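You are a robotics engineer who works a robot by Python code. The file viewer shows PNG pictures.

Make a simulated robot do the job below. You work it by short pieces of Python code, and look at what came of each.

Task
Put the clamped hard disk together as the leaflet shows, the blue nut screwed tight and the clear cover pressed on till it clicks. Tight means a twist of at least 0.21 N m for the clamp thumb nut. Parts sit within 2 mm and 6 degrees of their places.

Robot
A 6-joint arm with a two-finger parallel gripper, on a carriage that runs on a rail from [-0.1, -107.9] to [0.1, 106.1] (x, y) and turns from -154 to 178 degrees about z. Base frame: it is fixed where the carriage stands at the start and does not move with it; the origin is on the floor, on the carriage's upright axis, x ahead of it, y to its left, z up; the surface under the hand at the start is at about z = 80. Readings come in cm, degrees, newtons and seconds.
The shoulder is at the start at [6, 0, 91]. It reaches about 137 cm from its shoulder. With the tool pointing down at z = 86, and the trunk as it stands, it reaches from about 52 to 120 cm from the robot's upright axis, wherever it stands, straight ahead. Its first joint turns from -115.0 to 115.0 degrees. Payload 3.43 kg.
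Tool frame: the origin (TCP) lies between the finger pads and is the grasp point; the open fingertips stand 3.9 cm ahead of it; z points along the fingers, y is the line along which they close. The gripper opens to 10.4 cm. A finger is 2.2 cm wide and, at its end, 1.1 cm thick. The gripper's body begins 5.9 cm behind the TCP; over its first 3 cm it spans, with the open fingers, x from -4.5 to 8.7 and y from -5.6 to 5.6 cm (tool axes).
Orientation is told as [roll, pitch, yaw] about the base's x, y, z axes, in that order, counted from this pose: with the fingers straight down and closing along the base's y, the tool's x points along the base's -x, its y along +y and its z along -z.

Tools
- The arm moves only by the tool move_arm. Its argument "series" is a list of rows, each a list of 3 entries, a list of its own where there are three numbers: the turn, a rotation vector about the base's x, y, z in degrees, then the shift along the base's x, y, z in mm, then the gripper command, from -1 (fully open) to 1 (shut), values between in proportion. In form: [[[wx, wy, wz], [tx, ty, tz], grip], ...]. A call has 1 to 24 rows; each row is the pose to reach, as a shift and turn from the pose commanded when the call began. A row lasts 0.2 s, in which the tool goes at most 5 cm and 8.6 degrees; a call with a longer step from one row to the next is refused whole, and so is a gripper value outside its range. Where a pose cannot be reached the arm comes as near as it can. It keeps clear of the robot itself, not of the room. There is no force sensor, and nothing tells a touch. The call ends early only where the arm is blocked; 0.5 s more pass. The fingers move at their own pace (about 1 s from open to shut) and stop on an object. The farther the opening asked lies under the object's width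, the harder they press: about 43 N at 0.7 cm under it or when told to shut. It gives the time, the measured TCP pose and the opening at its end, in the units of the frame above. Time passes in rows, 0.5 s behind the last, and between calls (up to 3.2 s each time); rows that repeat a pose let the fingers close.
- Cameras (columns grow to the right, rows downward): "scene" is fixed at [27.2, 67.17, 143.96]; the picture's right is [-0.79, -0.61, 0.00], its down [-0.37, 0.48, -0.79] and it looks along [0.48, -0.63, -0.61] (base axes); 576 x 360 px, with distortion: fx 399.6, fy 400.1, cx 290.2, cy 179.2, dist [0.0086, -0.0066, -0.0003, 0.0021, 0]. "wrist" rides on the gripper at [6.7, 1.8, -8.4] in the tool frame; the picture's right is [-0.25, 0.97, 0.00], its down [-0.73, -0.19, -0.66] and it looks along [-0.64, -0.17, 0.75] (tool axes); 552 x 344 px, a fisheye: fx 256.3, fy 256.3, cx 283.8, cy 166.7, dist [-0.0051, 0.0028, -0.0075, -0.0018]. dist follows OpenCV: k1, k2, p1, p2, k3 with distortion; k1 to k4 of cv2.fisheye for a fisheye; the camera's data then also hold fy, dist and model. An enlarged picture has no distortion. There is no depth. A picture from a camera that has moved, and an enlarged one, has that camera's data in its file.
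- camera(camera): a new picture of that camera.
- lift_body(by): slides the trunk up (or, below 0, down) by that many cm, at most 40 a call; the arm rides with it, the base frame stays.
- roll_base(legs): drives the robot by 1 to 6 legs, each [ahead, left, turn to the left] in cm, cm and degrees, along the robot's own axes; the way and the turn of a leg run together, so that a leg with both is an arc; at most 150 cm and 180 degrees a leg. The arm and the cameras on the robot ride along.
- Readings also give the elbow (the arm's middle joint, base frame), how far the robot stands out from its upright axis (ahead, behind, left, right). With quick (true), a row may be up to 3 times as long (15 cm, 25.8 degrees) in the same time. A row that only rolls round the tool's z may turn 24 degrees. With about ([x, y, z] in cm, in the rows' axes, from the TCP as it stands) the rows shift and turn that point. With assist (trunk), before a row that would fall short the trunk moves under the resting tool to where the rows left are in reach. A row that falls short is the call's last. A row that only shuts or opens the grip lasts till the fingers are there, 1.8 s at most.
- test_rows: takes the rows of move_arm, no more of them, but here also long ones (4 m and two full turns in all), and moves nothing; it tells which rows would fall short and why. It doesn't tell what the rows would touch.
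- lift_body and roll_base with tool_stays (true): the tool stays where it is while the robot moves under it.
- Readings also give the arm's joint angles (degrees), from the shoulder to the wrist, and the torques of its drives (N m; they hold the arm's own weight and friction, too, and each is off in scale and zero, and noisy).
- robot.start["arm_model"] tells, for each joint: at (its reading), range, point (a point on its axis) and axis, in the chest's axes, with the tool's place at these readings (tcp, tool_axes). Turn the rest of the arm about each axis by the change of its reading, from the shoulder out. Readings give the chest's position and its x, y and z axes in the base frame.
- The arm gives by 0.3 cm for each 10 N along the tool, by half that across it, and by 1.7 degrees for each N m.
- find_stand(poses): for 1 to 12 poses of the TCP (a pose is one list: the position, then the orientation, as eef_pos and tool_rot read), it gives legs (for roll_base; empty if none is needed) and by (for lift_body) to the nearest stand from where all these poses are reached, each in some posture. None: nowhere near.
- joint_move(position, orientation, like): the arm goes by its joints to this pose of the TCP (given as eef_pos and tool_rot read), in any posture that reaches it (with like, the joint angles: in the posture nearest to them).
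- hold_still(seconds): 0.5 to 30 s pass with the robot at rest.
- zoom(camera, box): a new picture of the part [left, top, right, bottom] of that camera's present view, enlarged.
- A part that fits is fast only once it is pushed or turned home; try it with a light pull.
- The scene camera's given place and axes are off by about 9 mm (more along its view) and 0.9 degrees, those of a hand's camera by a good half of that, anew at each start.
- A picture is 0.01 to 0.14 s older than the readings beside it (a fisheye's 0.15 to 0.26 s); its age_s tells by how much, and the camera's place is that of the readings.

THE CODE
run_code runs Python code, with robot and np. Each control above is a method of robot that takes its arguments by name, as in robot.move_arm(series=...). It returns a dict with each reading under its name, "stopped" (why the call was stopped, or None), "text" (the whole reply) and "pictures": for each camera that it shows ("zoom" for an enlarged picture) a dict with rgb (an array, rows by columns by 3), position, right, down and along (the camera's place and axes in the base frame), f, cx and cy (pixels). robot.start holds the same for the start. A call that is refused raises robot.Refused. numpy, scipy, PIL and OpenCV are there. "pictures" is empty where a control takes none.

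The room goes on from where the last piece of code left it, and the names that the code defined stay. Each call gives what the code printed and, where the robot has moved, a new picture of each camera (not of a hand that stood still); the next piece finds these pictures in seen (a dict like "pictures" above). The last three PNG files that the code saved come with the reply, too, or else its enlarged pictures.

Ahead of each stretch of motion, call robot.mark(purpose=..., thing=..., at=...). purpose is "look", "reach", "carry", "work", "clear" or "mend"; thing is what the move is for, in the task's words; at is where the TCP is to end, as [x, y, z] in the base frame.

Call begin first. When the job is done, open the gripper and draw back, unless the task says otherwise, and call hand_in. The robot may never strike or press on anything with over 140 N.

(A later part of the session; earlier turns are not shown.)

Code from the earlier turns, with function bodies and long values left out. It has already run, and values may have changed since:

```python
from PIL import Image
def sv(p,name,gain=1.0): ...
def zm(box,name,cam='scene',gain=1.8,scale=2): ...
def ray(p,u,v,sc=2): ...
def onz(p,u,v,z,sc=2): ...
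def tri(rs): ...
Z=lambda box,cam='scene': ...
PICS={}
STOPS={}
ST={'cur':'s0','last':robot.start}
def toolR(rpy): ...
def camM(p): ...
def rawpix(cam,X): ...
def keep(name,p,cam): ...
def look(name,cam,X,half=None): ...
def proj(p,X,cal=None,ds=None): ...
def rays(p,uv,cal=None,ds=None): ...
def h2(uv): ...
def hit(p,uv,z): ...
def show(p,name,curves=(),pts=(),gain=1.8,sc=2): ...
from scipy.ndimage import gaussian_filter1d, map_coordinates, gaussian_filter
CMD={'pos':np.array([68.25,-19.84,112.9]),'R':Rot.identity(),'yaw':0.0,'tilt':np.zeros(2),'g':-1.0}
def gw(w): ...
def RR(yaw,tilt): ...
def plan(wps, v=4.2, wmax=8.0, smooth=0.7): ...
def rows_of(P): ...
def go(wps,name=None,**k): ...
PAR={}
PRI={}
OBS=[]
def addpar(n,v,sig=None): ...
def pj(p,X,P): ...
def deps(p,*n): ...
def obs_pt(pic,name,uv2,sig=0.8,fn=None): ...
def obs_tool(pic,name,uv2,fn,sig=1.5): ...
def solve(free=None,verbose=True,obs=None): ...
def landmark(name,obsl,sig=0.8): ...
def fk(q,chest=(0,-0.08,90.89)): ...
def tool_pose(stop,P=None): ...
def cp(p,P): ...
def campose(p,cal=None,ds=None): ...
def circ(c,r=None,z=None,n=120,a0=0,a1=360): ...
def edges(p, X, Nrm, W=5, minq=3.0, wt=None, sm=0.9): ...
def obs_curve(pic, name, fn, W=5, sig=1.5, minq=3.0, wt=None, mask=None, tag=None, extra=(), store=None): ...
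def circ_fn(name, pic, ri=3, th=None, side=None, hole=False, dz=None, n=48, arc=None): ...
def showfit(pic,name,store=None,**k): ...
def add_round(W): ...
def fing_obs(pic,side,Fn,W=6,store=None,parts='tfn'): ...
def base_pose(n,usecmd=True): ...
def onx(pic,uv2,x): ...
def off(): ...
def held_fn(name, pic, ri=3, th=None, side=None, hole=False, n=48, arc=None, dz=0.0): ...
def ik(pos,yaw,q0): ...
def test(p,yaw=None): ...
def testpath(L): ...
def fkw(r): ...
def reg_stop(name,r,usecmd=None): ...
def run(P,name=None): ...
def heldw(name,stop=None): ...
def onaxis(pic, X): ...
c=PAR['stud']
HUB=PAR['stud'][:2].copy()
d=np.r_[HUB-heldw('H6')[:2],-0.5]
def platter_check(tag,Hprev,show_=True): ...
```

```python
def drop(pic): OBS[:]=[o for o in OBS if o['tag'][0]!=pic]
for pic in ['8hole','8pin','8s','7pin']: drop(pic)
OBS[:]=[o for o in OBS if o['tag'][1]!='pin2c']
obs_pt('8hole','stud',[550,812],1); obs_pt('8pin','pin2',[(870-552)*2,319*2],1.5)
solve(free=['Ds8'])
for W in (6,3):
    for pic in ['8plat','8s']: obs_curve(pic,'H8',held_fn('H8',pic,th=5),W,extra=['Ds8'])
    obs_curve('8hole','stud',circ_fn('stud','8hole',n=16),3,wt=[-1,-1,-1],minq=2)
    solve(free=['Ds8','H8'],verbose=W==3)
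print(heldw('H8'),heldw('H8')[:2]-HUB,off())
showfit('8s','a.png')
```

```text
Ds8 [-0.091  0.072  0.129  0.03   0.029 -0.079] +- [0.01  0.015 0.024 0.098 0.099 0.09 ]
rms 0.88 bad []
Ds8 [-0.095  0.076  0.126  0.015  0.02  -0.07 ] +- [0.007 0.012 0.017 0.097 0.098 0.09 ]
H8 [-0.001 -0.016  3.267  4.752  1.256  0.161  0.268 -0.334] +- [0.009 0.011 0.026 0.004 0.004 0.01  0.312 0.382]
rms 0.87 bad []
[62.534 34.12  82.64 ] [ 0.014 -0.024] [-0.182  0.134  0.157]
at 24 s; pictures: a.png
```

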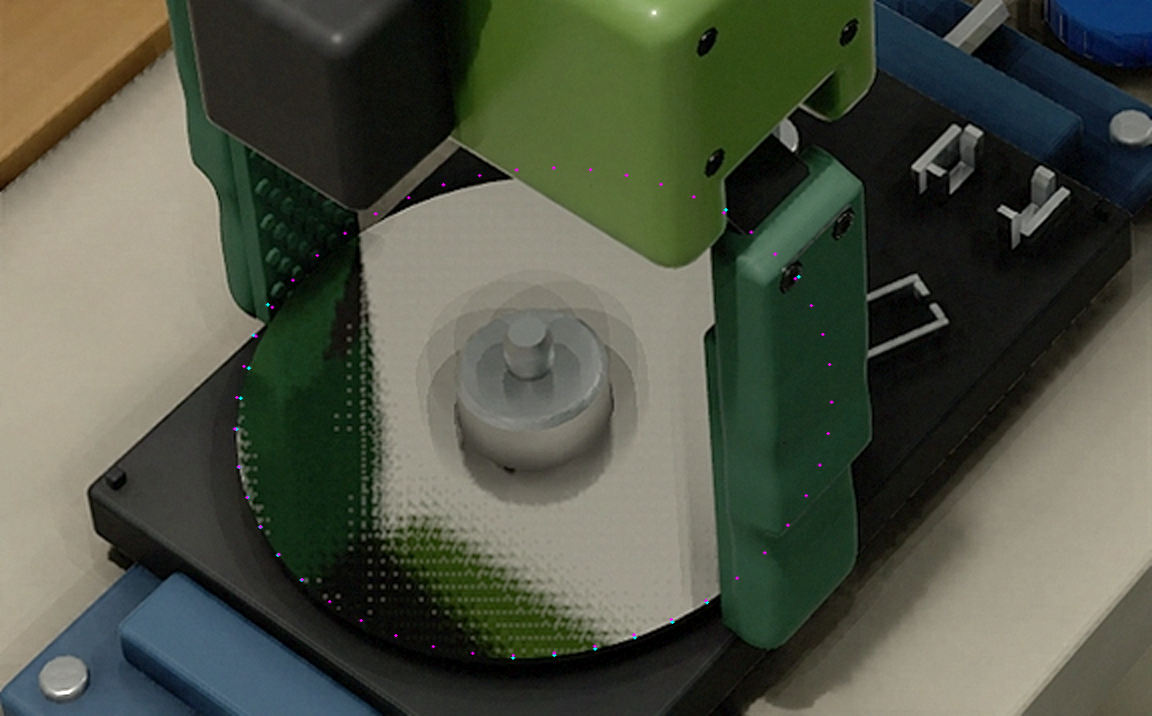

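```python
PRI['Ds8']=(np.zeros(6),np.array([.15]*3+[.4]*3))
OBS[:]=[o for o in OBS if o['tag']!=('8pin','pin2')]
vis=lambda e,X:(e[:,0]<350)&((e[:,0]>182)|(e[:,1]>170))&((e[:,0]<255)|(e[:,1]>200))
for W in (9,6,3):
    obs_curve('8plat','H8',held_fn('H8','8plat',th=5),W,extra=['Ds8']); obs_curve('8s','H8',held_fn('H8','8s'),W,extra=['Ds8'],mask=vis)
    obs_curve('8hole','stud',circ_fn('stud','8hole',n=16),3,wt=[-1,-1,-1],minq=2)
    solve(free=['Ds8','H8'],verbose=W==3)
print(heldw('H8'),heldw('H8')[:2]-HUB,off())
print((proj(PICS['8pin'],[PAR['pin2'],PAR['pivot']])+.5)*2-.5)
showfit('8s','a.png');show('8pin','b.png')
```

```text
Ds8 [-0.085  0.099  0.094  0.036  0.106  0.001] +- [0.013 0.024 0.032 0.377 0.382 0.4  ]
H8 [ 0.003 -0.022  3.268  4.751  1.256  0.159  0.043 -0.447] +- [0.01  0.012 0.026 0.004 0.004 0.01  0.332 0.37 ]
rms 0.84 bad []
[62.546 34.139 82.608] [ 0.026 -0.005] [-0.172  0.157  0.125]
[[632.877 627.816]
 [943.321  -2.03 ]]
at 24 s; pictures: a.png, b.png
```

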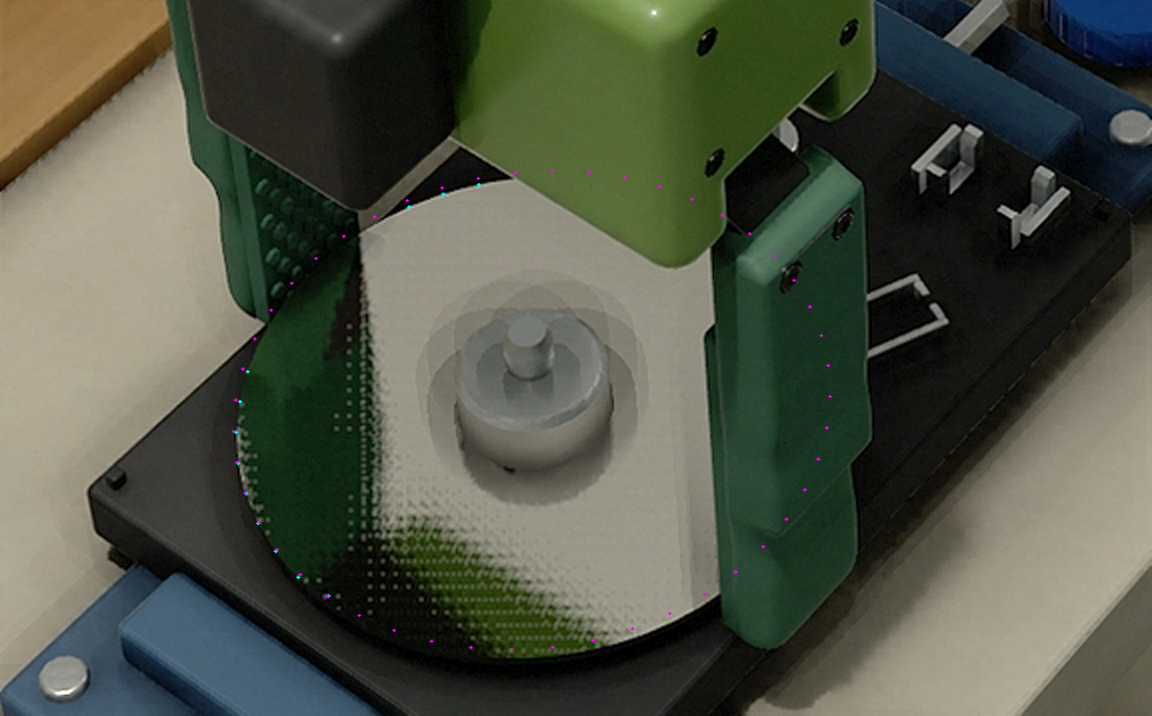

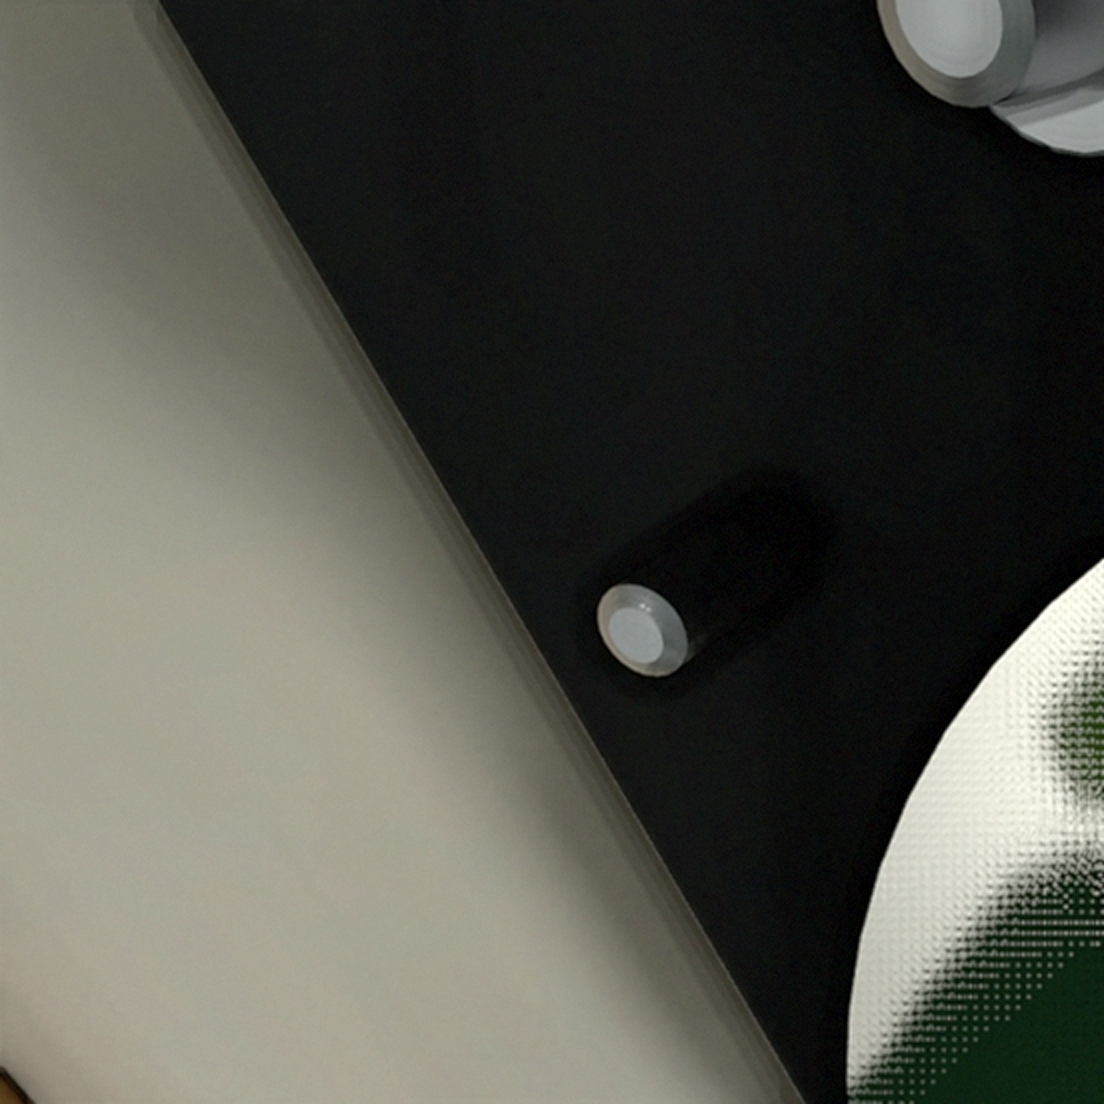

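```python
p0=PICS['8hole']; T=STOPS['s8']['t']; C=T+[0,0,-3.3]
print({k:v for k,v in robot.camera(camera='wrist')['pictures']['wrist'].items() if k in('position','age_s')},STOPS['s8']['wp']['position'],STOPS['s8']['wp']['age_s'])
look('8hole2','wrist',C,46); look('8s2','scene',C+[0,-1,0],48)
for n in ['8hole','8hole2','8s','8s2']: print(n,{k:PICS[n][k] for k in('position','f','cx','cy','age_s')})
Image.fromarray(np.hstack([show('8hole',None,sc=1,gain=2,curves=[circ(PAR['stud'])]),show('8hole2',None,sc=1,gain=2,curves=[circ(PAR['stud'])])])).save('a.png')
c=heldw('H8')
Image.fromarray(np.hstack([show('8s',None,sc=1,curves=[circ(c,4.75)]),show('8s2',None,sc=1,curves=[circ(c,4.75)])])).save('b.png')
```

```text
{'position': array([61.  , 27.34, 94.15]), 'age_s': 0.192} [61.   27.34 94.15] 0.192
8hole {'position': array([61.  , 27.34, 94.15]), 'f': 1454.9, 'cx': 299.1, 'cy': 538.4, 'age_s': 0.192}
8hole2 {'position': array([61.  , 27.34, 94.15]), 'f': 1449.0, 'cx': 311.3, 'cy': 550.3, 'age_s': 0.192}
8s {'position': array([ 27.2 ,  67.17, 143.96]), 'f': 2388.4, 'cx': 486.7, 'cy': -410.7, 'age_s': 0.064}
8s2 {'position': array([ 27.2 ,  67.17, 143.96]), 'f': 2388.4, 'cx': 486.7, 'cy': -410.7, 'age_s': 0.064}
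at 24 s; pictures: a.png, b.png
```

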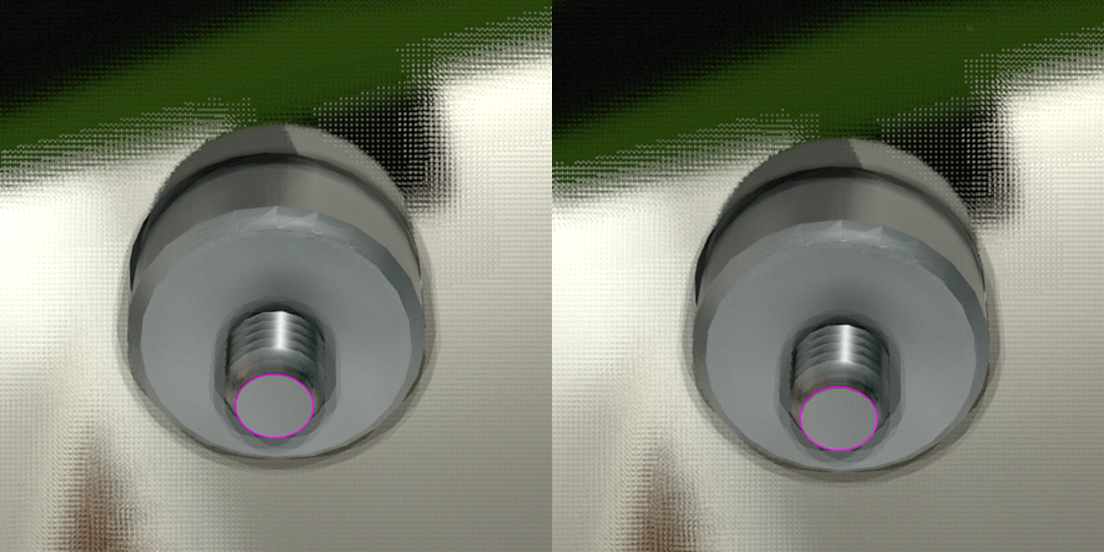

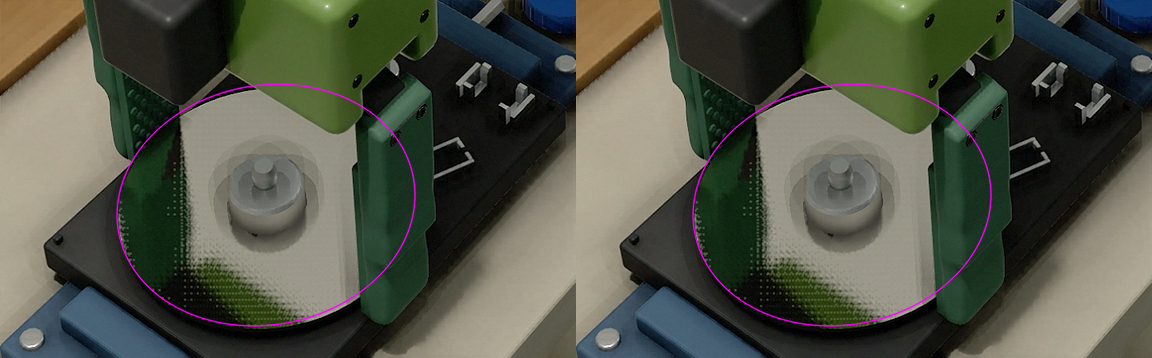

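```python
for pic in ['8hole','8plat','8s']: drop(pic)
r=robot.hold_still(seconds=0.5); reg_stop('s9',r); print(r['clock'],r['joint torques'],r['joint angles'])
def platter_check(tag,Hprev,show_=True):
    st=ST['cur']; H='H'+tag; T=tool_pose(st)[1]; C=T+[0,0,-3.3]
    look(tag+'hole','wrist',C+[0,0,.8],46); look(tag+'plat','wrist',C,105); look(tag+'s','scene',C+[0,-1,0],48)
    addpar(H,PAR[Hprev].copy(),[.3,.1,.3,.004,.004,.01,1,1]); PRI['D'+st]=(np.zeros(6),np.array([.12]*3+[.1]*3))
    # coarse search for the stud's flat top
    p=PICS[tag+'hole']; g=gaussian_filter(p['rgb'].astype(float).mean(2),1); uv=proj(p,circ(PAR['stud'],n=33)[:-1]); c0=uv.mean(0); best=(-1e9,)
    for du in range(-36,37):
        for dv in range(-36,37):
            f=lambda k:map_coordinates(g,((uv-c0)*k+c0+[du,dv])[:,::-1].T,order=1)
            sc_=np.clip(f(.93)-f(1.07),-4,4).mean()
            if sc_>best[0]: best=(sc_,du,dv)
    obs_pt(tag+'hole','stud',(c0+best[1:]+.5)*2-.5,1); solve(free=['D'+st],verbose=False)
    for W in (12,6,3):
        for pic in [tag+'plat',tag+'s']: obs_curve(pic,H,held_fn(H,pic,th=5 if pic[-1]=='t' else None),W,extra=['D'+st])
        obs_curve(tag+'hole',H,held_fn(H,tag+'hole',ri=4,th=5,hole=True,side='far'),min(W,6),extra=['D'+st],tag=H+'i')
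        obs_curve(tag+'hole','stud',circ_fn('stud',tag+'hole',n=16),3,wt=[-1,-1,-1],minq=2)
        solve(free=['D'+st,H],verbose=W==3)
    print('platter',heldw(H),'minus hub',heldw(H)[:2]-HUB,'off',off(),best)
    if show_:
        a=showfit(tag+'hole',None,sc=1,gain=2); b=showfit(tag+'s',None,sc=1); b=np.pad(b,((0,a.shape[0]-b.shape[0]),(0,0),(0,0)))
        Image.fromarray(np.hstack([a,b])).save('a.png')
platter_check('9','H6')
```

```text
read-cmd: eef [-0.226 -0.052 -0.06 ] cam [0.074 0.064 0.001] fk [-0.103  0.157  0.132] rpy [-0.062 -0.384 90.139]
24.9 [4.32, -65.79, 0.94, -9.4, -0.74, -0.43, 0.06] [-17.8, 44.0, 0.0, 92.5, 0.3, 43.2, -42.1]
Ds9 [-0.086  0.067 -0.097  0.003  0.005  0.   ] +- [0.007 0.016 0.022 0.098 0.096 0.1  ]
H9 [ 0.003 -0.014  3.286  4.75   1.256  0.158  0.209 -0.077] +- [0.01  0.006 0.02  0.004 0.004 0.01  0.212 0.227]
rms 0.53 bad []
platter [62.542 34.104 82.398] minus hub [ 0.022 -0.04 ] off [-0.171  0.123 -0.066] (np.float64(4.0), -15, 1)
at 25 s; pictures: scene, wrist, a.png
```

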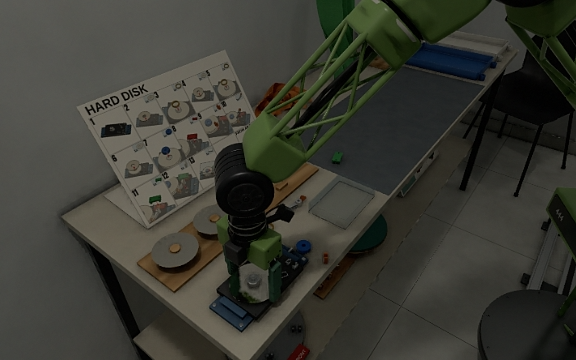

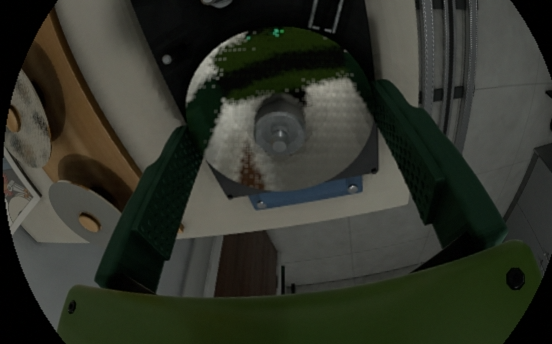

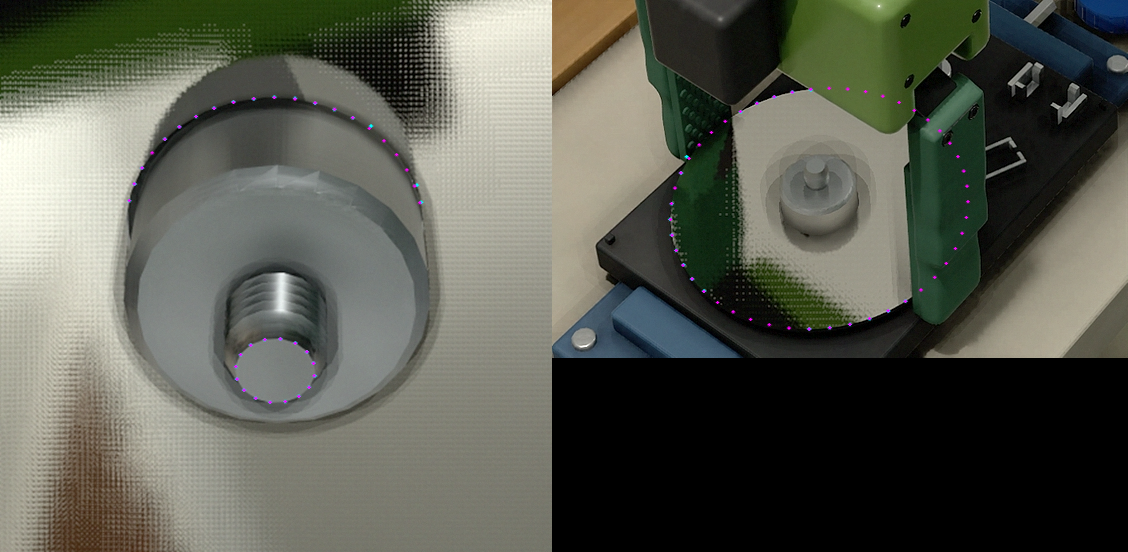

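```python
print('tray edge',hit(PICS['1ring'],h2([[60,0],[120,600],[175,1090]]),80.25))
OFF=np.array([-0.13,0.10,-0.03])   # true minus commanded
def settle(P,n=1): return np.vstack([P]+[P[-1]]*n)
def griprow(g,d=(0,0,0)):
    return np.r_[CMD['pos']+d,CMD['yaw'],CMD['tilt'],g][None]
robot.mark(purpose='clear',thing='first platter',at=[62.5,34.1,89.3])
A=np.r_[PAR['ringA'][:2],84.6]-OFF
P0=griprow(gw(10.15))
CMD['g']=gw(10.15)
P=plan([dict(d=[0,0,3.6],v=1.8),dict(p=[A[0],A[1]+1,89.0],yaw=160,g=gw(3.9)),dict(p=A,v=1.8)])
CMD['g']=gw(9.1)
r=robot.move_arm(series=rows_of(P0)); CMD['g']=gw(10.15); print(r['gripper_width'],r['clock'])
robot.mark(purpose='reach',thing='first spacer ring',at=[71.6,19.5,82.5])
r=run(settle(P),'s10')
R,T=tool_pose('s10')
look('10L','wrist',T+R@[0,-2,2.2],46);look('10R','wrist',T+R@[0,2,2.2],46);look('10ring','wrist',PAR['ringA'][:3],46);look('10s','scene',PAR['ringA'][:3]+[0,0,1.5],48); look('10hub','scene',[62.5,33,83],48)
show('10ring','a.png');show('10s','b.png');show('10hub','c.png')
```

```text
tray edge [[74.489 10.666 80.25 ]
 [74.527 15.387 80.25 ]
 [74.502 20.337 80.25 ]]
10.1 25.6
   read-cmd: eef [-0.208 -0.01   0.13 ] cam [-0.184  0.076  0.079] fk [-0.161  0.011  0.162] rpy [ -0.298  -0.224 160.007]
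s10 rows 17 t 29.2 cmd [71.768 19.38  84.63 ] 160.0 w 3.9 tq [1.56, -66.15, 1.38, -10.56, -0.17, -0.47, 0.34] q [-6.3, 42.6, 0.0, 97.8, 0.5, 39.5, -123.6]
at 29 s; pictures: scene, wrist, a.png, b.png, c.png
```

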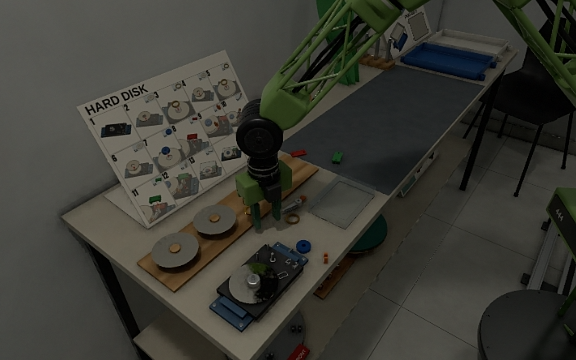

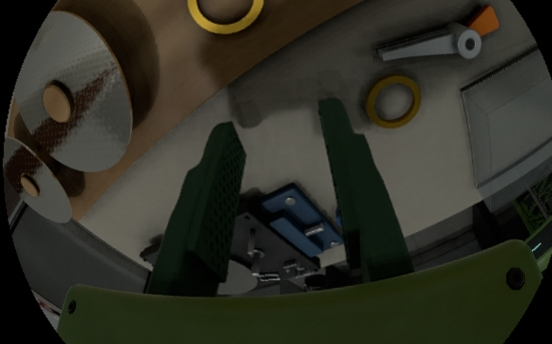

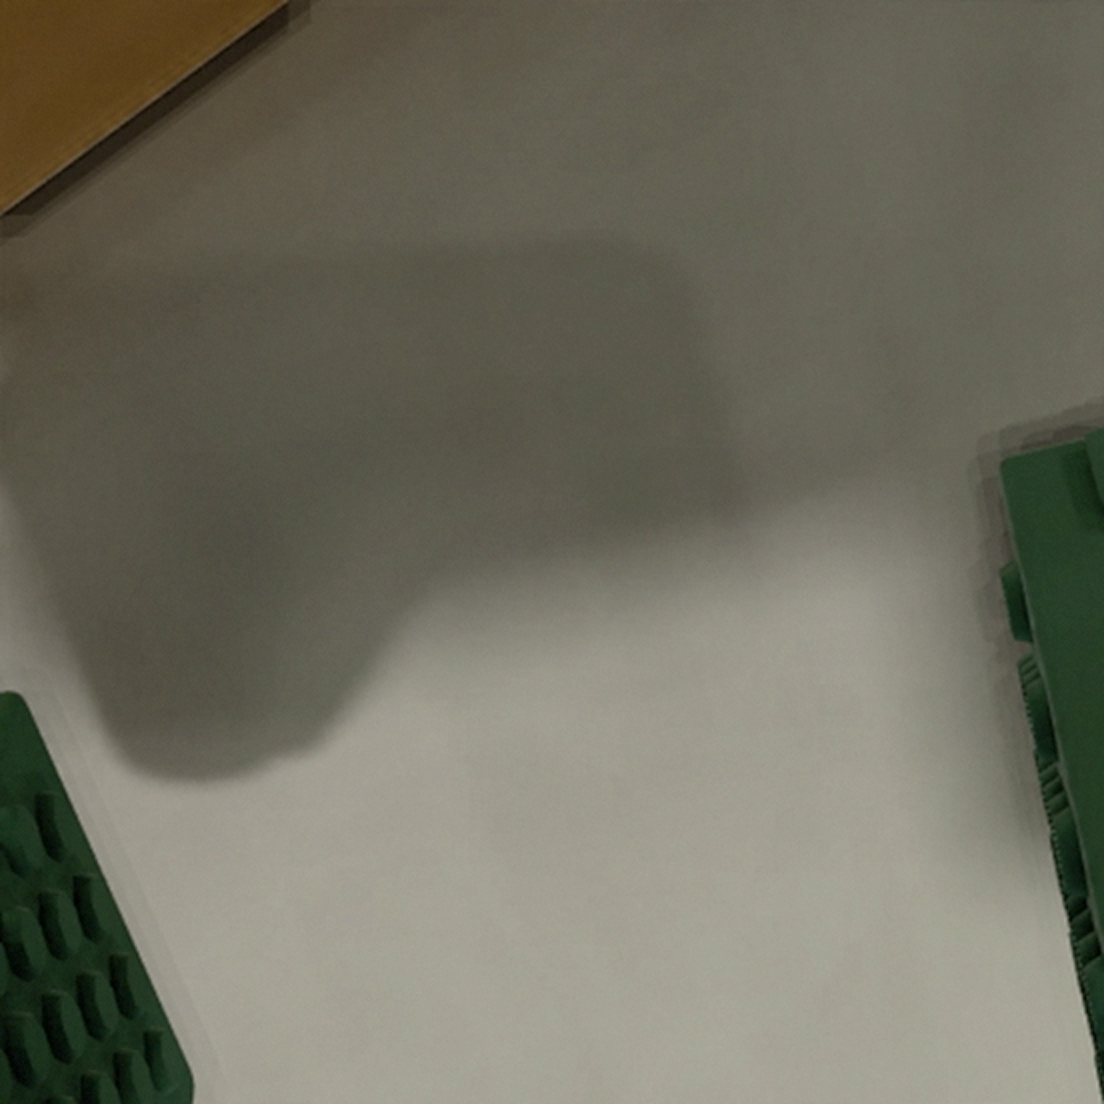

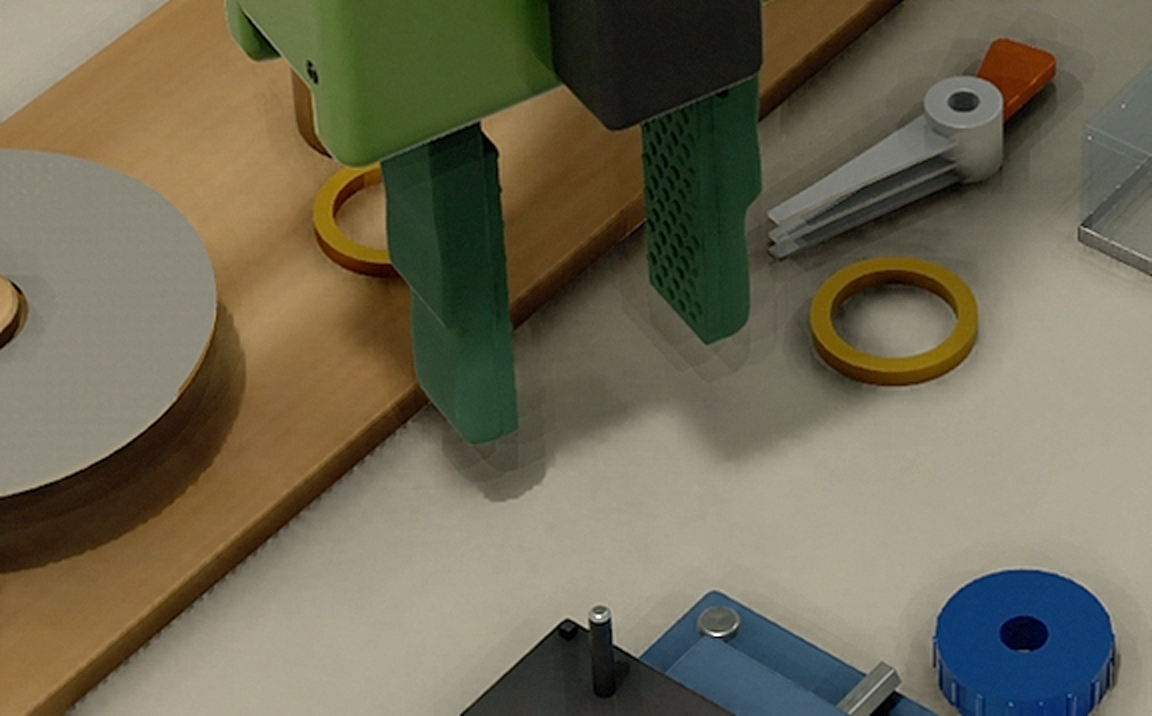

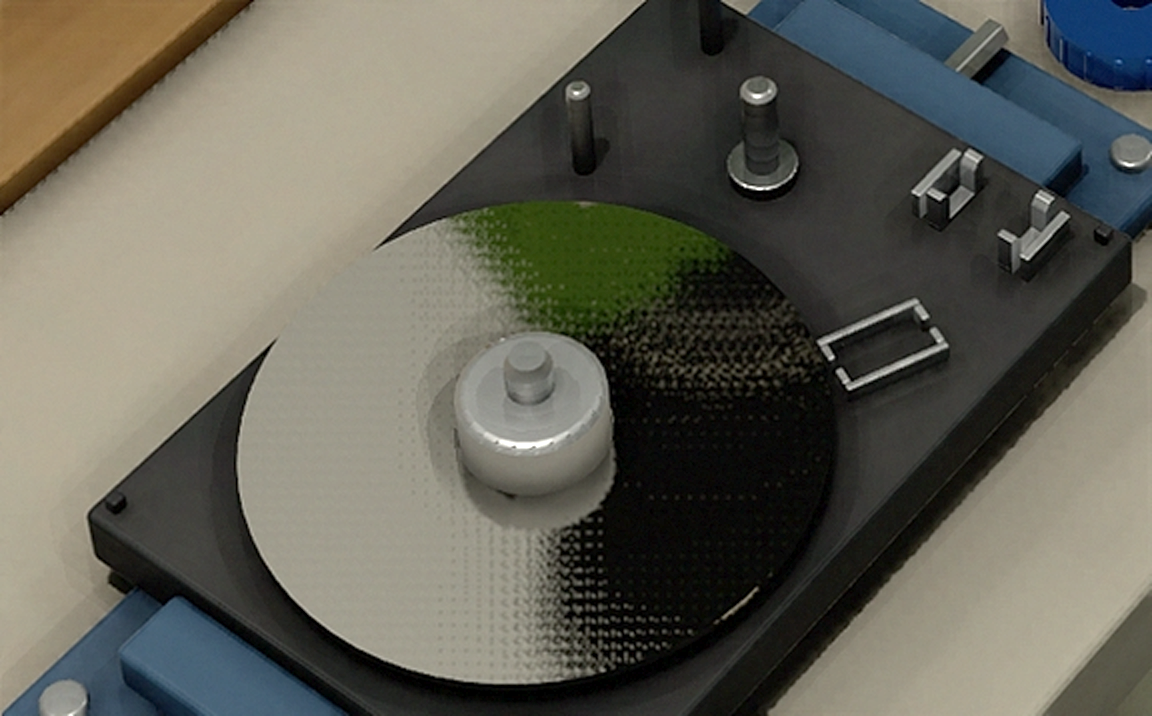

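```python
R,T=tool_pose('s10')
def toolhit(pic,uv2,axis,val):
    R,T=tool_pose(PICS[pic]['stop']); t,d=rays(PICS[pic],h2(uv2)); t=(t-T)@R; d=d@R; return t+d*((val-t[axis])/d[:,axis])[:,None]
print(toolhit('10ring',[[22,692],[195,1085]],1,-1.98),toolhit('10ring',[[1001,462]],0,1.06))
print(toolhit('10s',[[709,345],[650,281]],1,1.98))
look('10ring2','wrist',[68.8,14,80.2],46)
show('10L','a.png',gain=2.5);show('10R','b.png',gain=2.5); show('10ring2','c.png')
```

```text
[[ 1.103 -1.98   2.582]
 [-0.963 -1.98   2.555]] [[1.06  2.039 2.672]]
[[-1.255  1.98   2.695]
 [ 0.937  1.98   2.736]]
at 29 s; pictures: a.png, b.png, c.png
```

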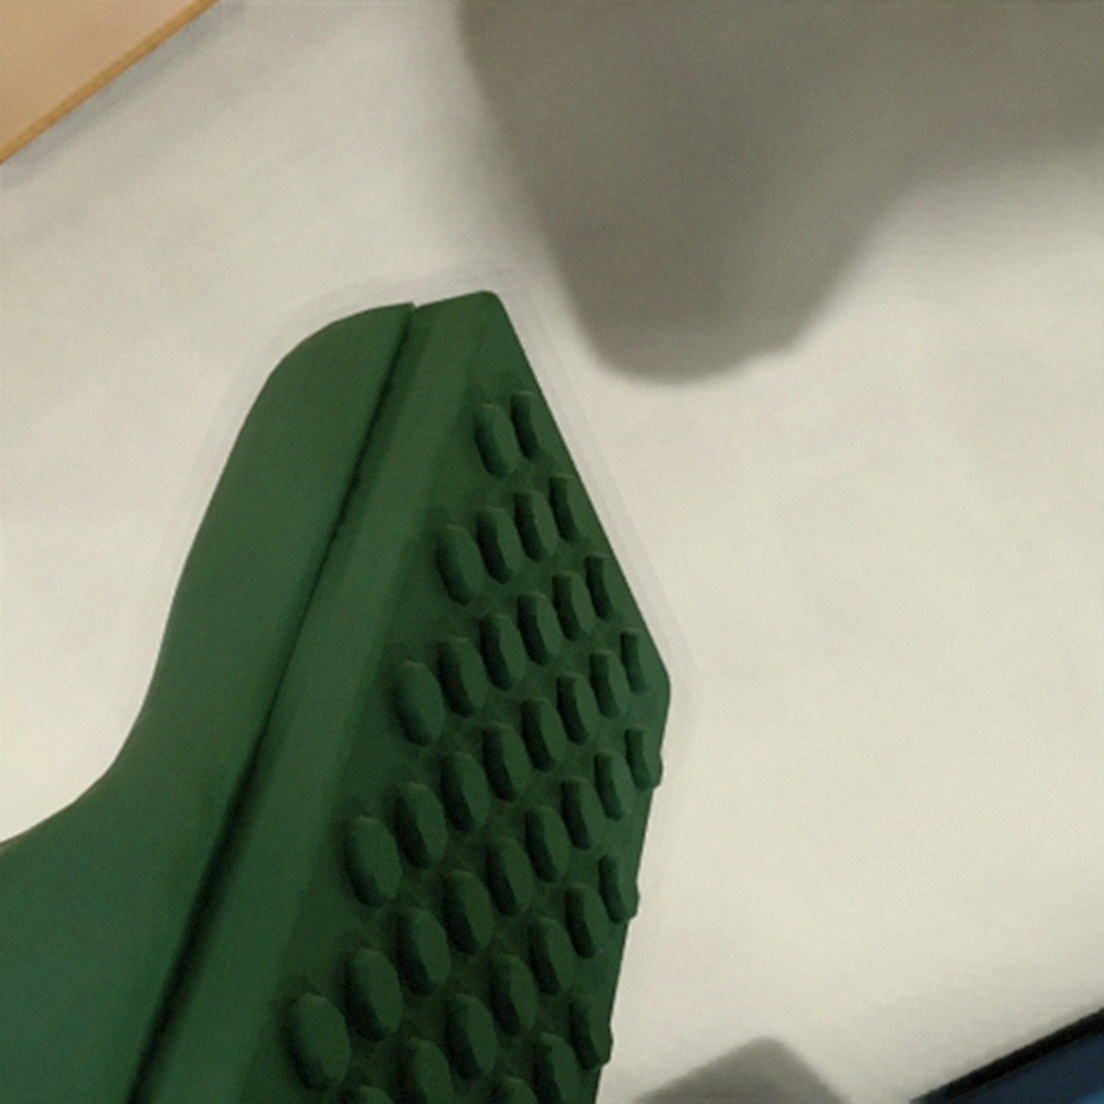

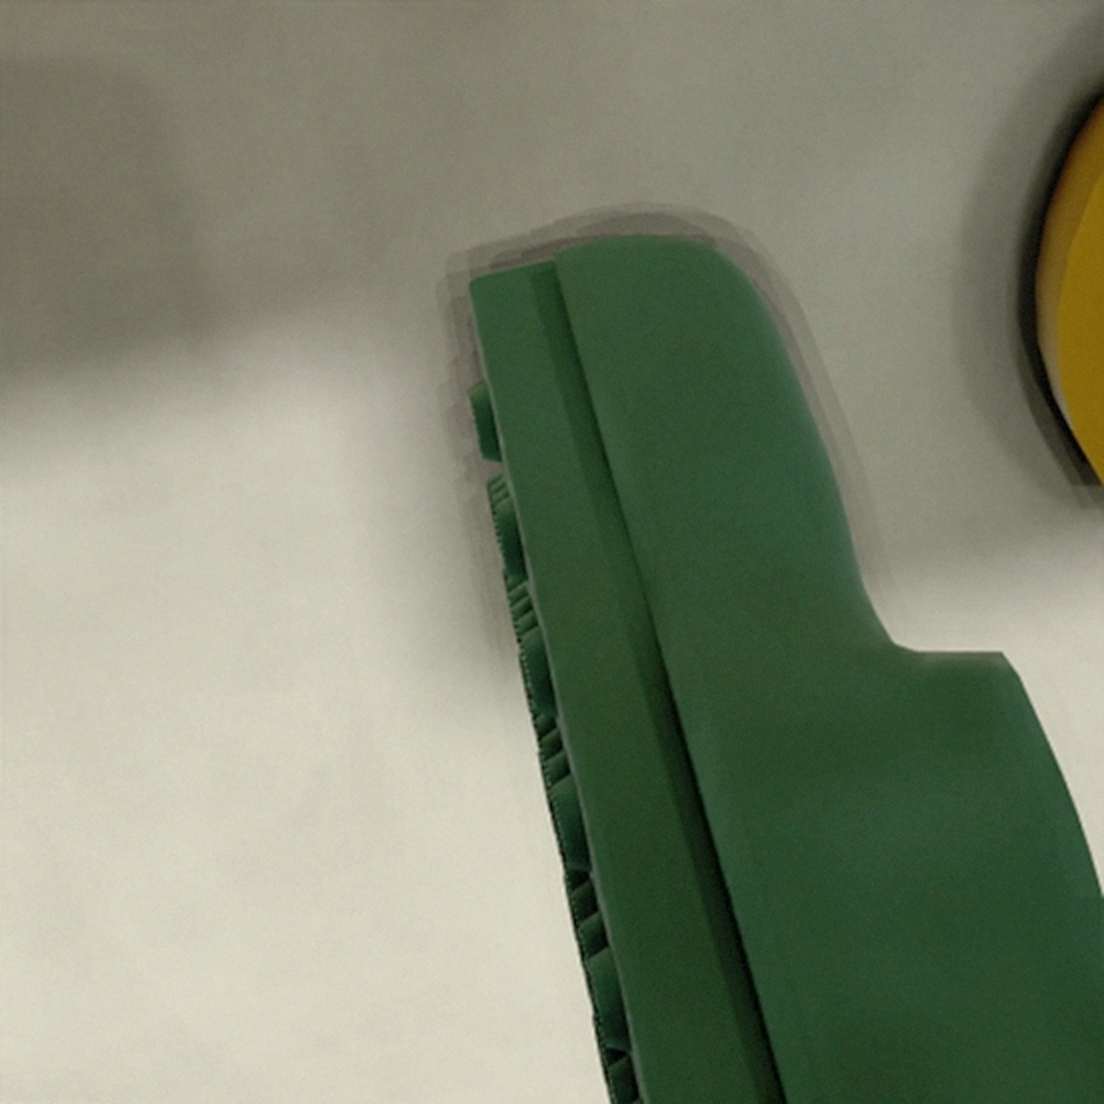

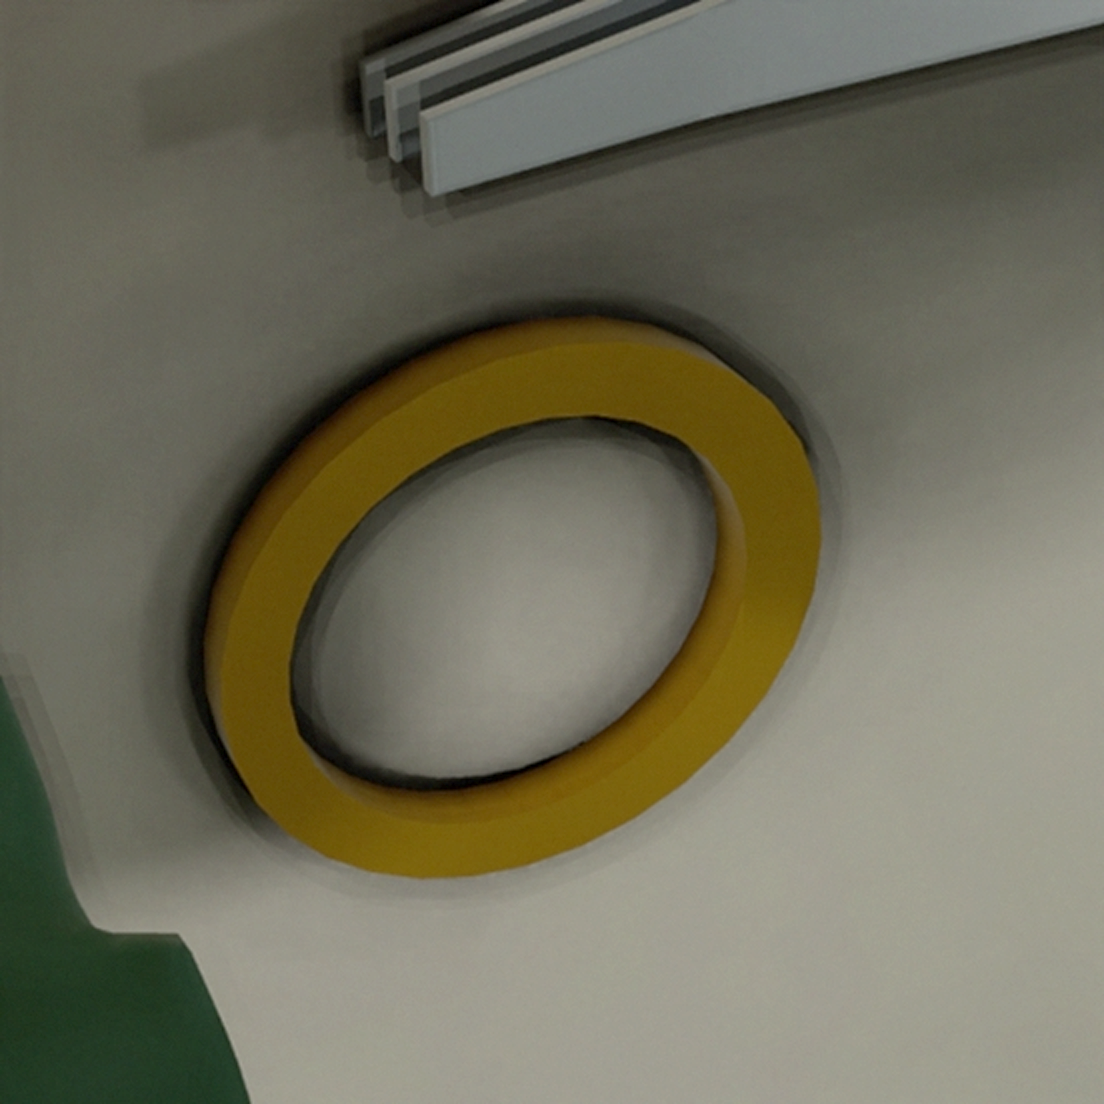

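```python
addpar('F10',[1.99,2.67],[1,1])
c=hit(PICS['10ring2'],h2([520,610]),80.2)[0]; addpar('ringA2',list(c)+[1.65,1.25,.4],[9,9,9,.008,.008,.1])
look('10ringB','wrist',[77,18.6,80.7],46); look('10base','wrist',[63,23.5,82],46); look('10pl','wrist',PAR['pl2'][:3],80)
addpar('ringB',[77.0,18.6,80.7,1.65,1.25,.4],[9,9,9,.008,.008,.1])
PAR['ringB'][:3]=hit(PICS['3sTip'],h2([611,600]),80.7)[0]
def ring_obs(pic,n,W,mask=None):
    obs_curve(pic,n,circ_fn(n,pic,side='far'),W,wt=[-1,-1,2],mask=mask); obs_curve(pic,n,circ_fn(n,pic,ri=4,side='far',hole=True),W,wt=[1,1,-2],tag=n+'i',mask=mask)
for W in (12,6,3):
    fing_obs('10L',-1,'F10',W,parts='tn'); fing_obs('10R',1,'F10',W,parts='n'); fing_obs('10s',1,'F10',min(W,5),parts='t')
    ring_obs('10ring2','ringA2',W); ring_obs('10s','ringA2',min(W,6))
    obs_curve('10pl','pl2',circ_fn('pl2','10pl',th=5),W)
    solve(free=['F10','ringA2','Ds10'],verbose=W==3)
print(off())
show('10base','a.png');showfit('10ring2','b.png')
Image.fromarray(np.hstack([show(n,None,sc=1,curves=[circ(PAR['ringB'])]) for n in ['10ringB','5ringB']])).save('c.png')
```

```text
F10 [2.027 2.702] +- [0.01 0.02]
ringA2 [68.612 13.7   80.272  1.65   1.254  0.4  ] +- [0.02  0.023 0.028 0.005 0.005 0.1  ]
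Ds10 [-0.021 -0.114  0.    -0.033  0.016 -0.028] +- [0.022 0.021 0.021 0.087 0.09  0.092]
rms 0.3 bad []
[-0.206 -0.088  0.131]
at 29 s; pictures: a.png, b.png, c.png
```

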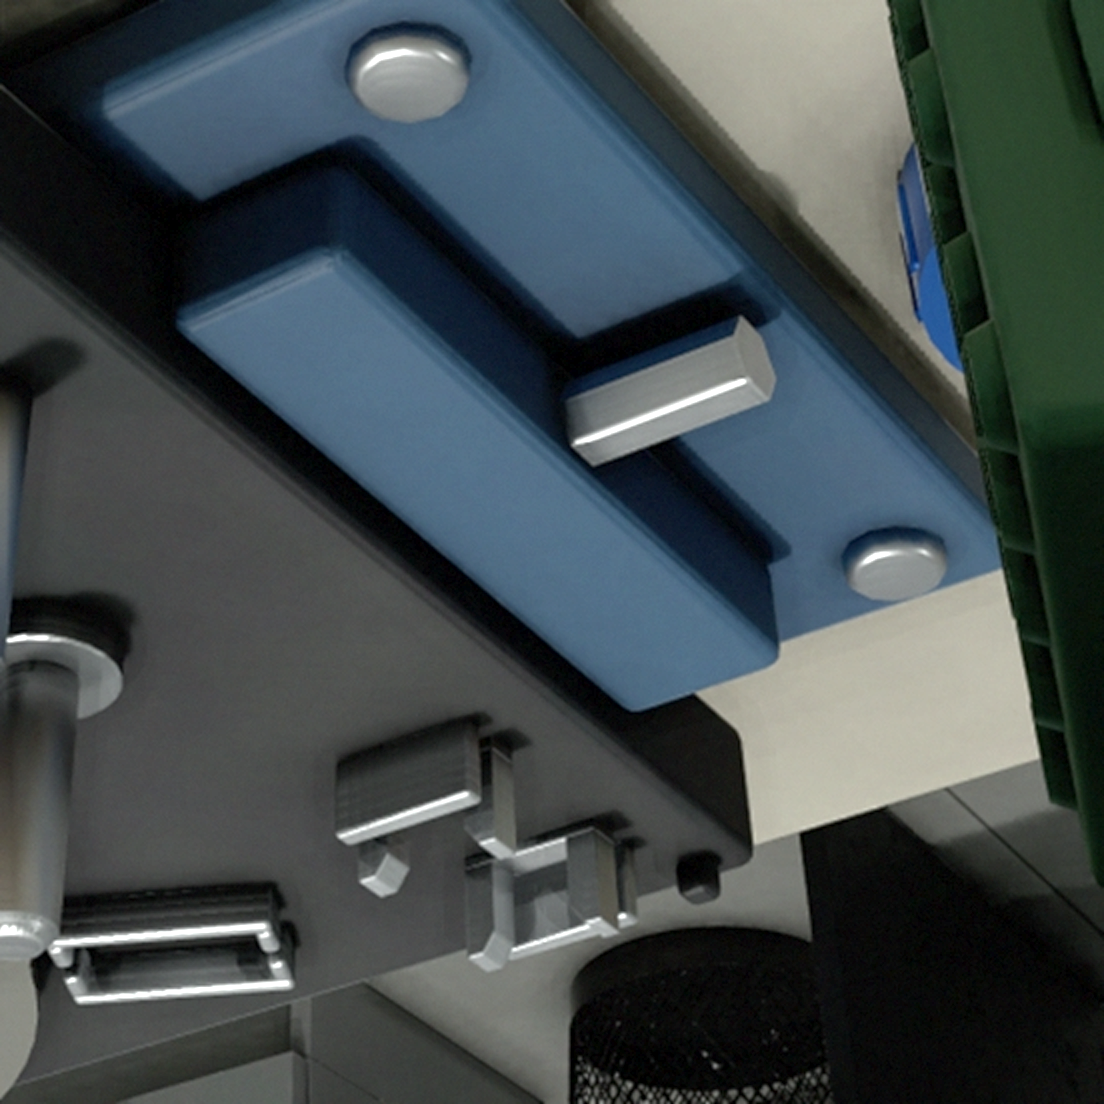

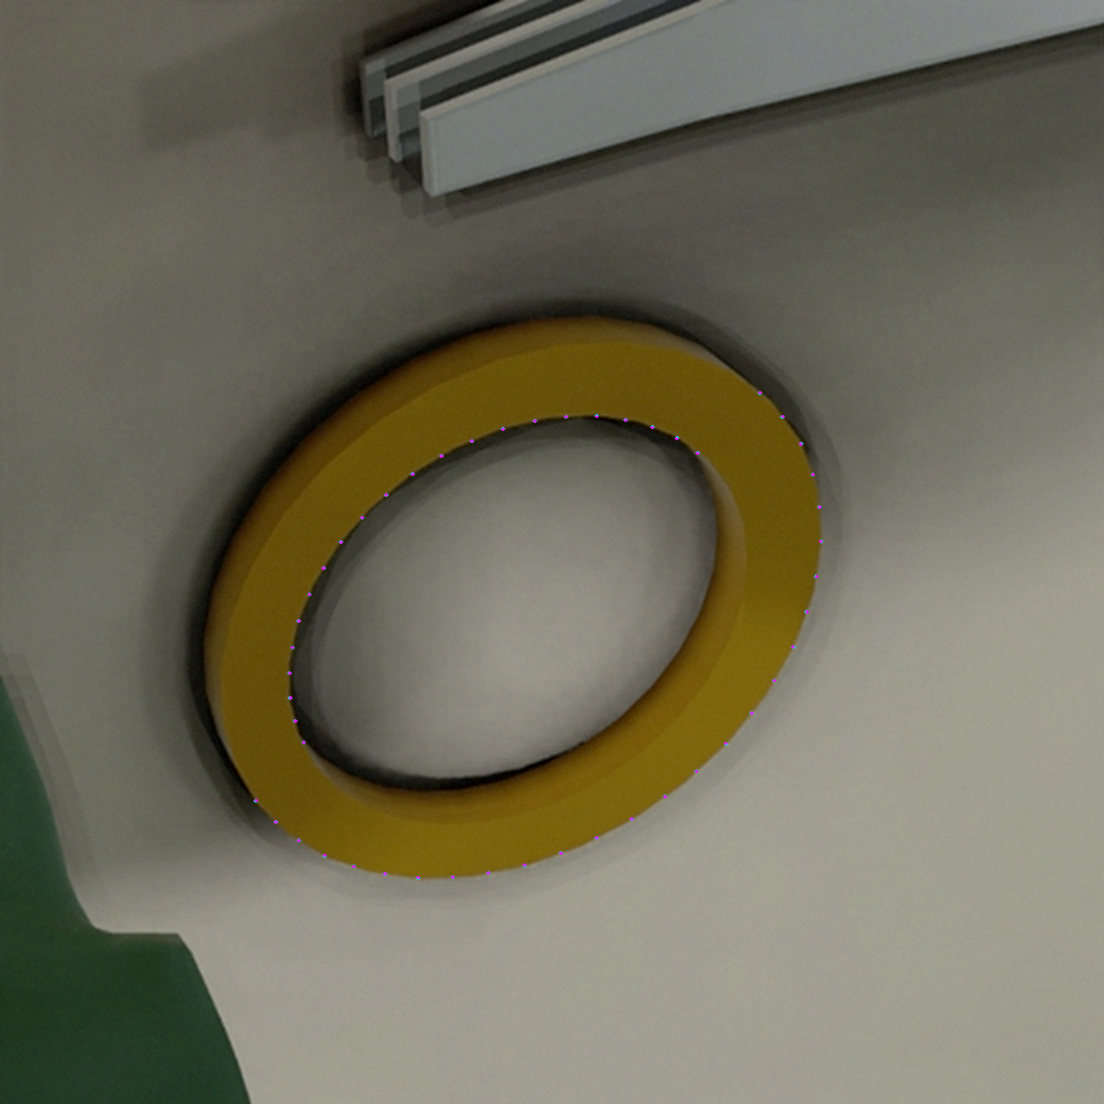

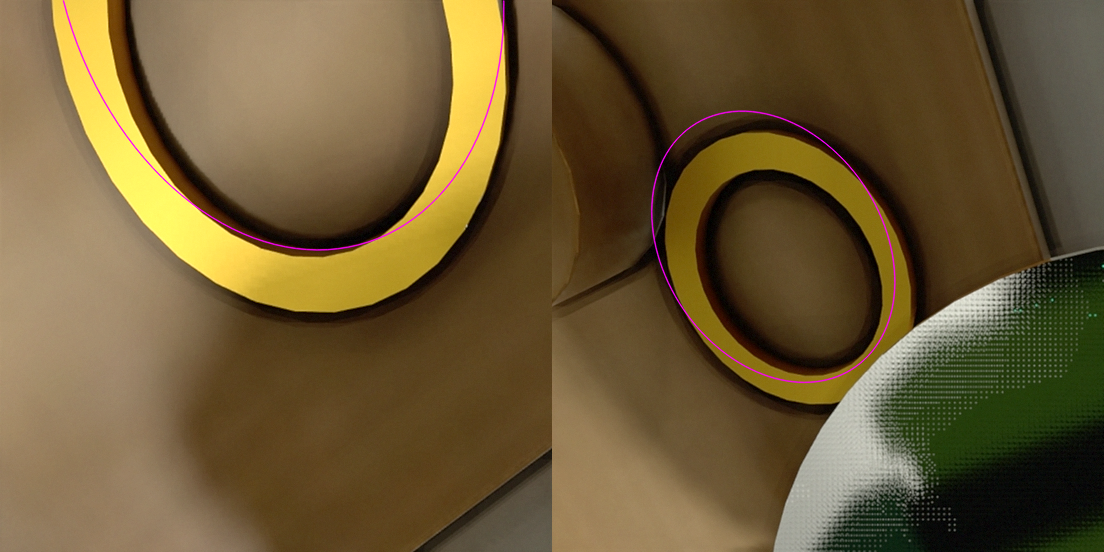

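```python
for pic in ['7hole','7plat','7s','2sTip']: drop(pic)
OBS[:]=[o for o in OBS if not(o['tag'][0]=='6s' and o['tag'][1][0]=='H')]
PRI['Ds2']=(np.array([0,0,.04,0,0,0]),np.array([.06]*3+[.08]*3)); PRI['Ds6']=(np.zeros(6),np.array([.1,.1,.15,.1,.1,.1]))
obs_pt('10base','bolt1',[409,85],2.5); obs_pt('10base','bolt2',[896,572],2.5); obs_pt('10ring2','armtip',[432,152],3)
obs_pt('10hub','pin2',[578,88],1);obs_pt('10hub','pivot',[758,85],1)
PAR['ringB'][:3]=hit(PICS['3sTip'],h2([611,600]),81.05)[0]
print(PAR['ringB'])
addpar('Ds5',np.zeros(6),[.1]*6)
obs_curve('5base','nut',circ_fn('nut','5base',side='far'),12,wt=[1,0,-1])
for W in (14,8,3):
    for pic in ['3sTip','10ringB','5ringB']: ring_obs(pic,'ringB',min(W,6) if pic=='3sTip' else W)
    solve(free=['ringB'],verbose=False)
solve(verbose=['wrist','scene','stud','pivot','pin1','pin2','pl1','pl2','ringA','ringA2','ringB','nut','Ds10','Ds9','Ds6','Ds5','F10','F0','F2','F3','H9','fa'])
HUB=PAR['stud'][:2].copy()
for n in ['s9','s10']: print(n,tool_pose(n)[1]-STOPS[n]['cmd'][0])
addpar('P1',[HUB[0],HUB[1],82.38,4.75,1.25,.16],[.03,.03,9,.003,9,.01])
for W in (6,3): obs_curve('10hub','P1',circ_fn('P1','10hub',side='far'),W); solve(free=['P1'])
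Image.fromarray(np.hstack([showfit(n,None,sc=1) for n in ['10ringB','5ringB']])).save('c.png')
```

```text
[77.921 17.791 81.05   1.65   1.25   0.4  ]
scene [-0.288  0.052 -1.103  0.175 -0.116  0.781] +- [0.136 0.148 0.094 0.083 0.078 0.078]
wrist [ 0.159 -0.175  0.914  0.624 -0.033 -0.212] +- [0.016 0.028 0.056 0.06  0.061 0.036]
pin1 [65.864 25.717 83.816] +- [0.036 0.045 0.068]
pin2 [65.865 29.121 83.831] +- [0.035 0.044 0.067]
pivot [63.329 27.419 84.029] +- [0.034 0.043 0.067]
pl2 [80.539 26.793 83.434  4.752  1.25   0.163] +- [0.03  0.041 0.067 0.007 9.    0.017]
pl1 [80.545 38.014 83.432  4.75   1.25   0.168] +- [0.036 0.05  0.071 0.007 9.    0.017]
ringA [71.633 19.486 80.267  1.648  1.25   0.4  ] +- [0.029 0.034 0.066 0.008 0.009 0.1  ]
nut [61.356 19.408 80.761  1.595  0.425] +- [0.031 0.035 0.064 0.008 0.007]
F0 [5.237 3.89 ] +- [0.021 0.034]
fa [1.061] +- [0.007]
F2 [5.03  3.812] +- [0.021 0.038]
F3 [4.749 3.711] +- [0.02  0.043]
Ds6 [-0.049  0.002 -0.031  0.006  0.006 -0.021] +- [0.045 0.038 0.081 0.099 0.099 0.089]
stud [62.532 34.122 84.329  0.298] +- [0.039 0.051 0.076 0.002]
H9 [ 0.004 -0.015  3.282  4.75   1.256  0.158  0.17  -0.063] +- [0.027 0.011 0.058 0.004 0.004 0.01  0.218 0.233]
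Ds9 [-0.075  0.046 -0.061  0.006  0.003  0.   ] +- [0.041 0.047 0.056 0.099 0.097 0.1  ]
F10 [2.025 2.696] +- [0.013 0.042]
Ds10 [ 0.012 -0.064 -0.003 -0.037 -0.032 -0.02 ] +- [0.039 0.031 0.033 0.089 0.083 0.073]
ringA2 [68.661 13.75  80.288  1.648  1.253  0.4  ] +- [0.033 0.036 0.064 0.006 0.005 0.1  ]
Ds5 [-0.011  0.014 -0.062  0.006  0.005 -0.013] +- [0.036 0.033 0.035 0.098 0.091 0.066]
ringB [77.949 17.78  81.076  1.648  1.252  0.4  ] +- [0.033 0.036 0.067 0.006 0.005 0.1  ]
rms 0.36 bad []
s9 [-0.16   0.102 -0.03 ]
s10 [-0.172 -0.039  0.127]
P1 [62.527 34.117 82.454  4.75   1.25   0.16 ] +- [0.025 0.023 0.041 0.003 9.    0.01 ]
rms 1.1 bad []
P1 [62.529 34.12  82.455  4.75   1.25   0.16 ] +- [0.025 0.024 0.042 0.003 9.    0.01 ]
rms 0.6 bad []
at 29 s; pictures: c.png
```

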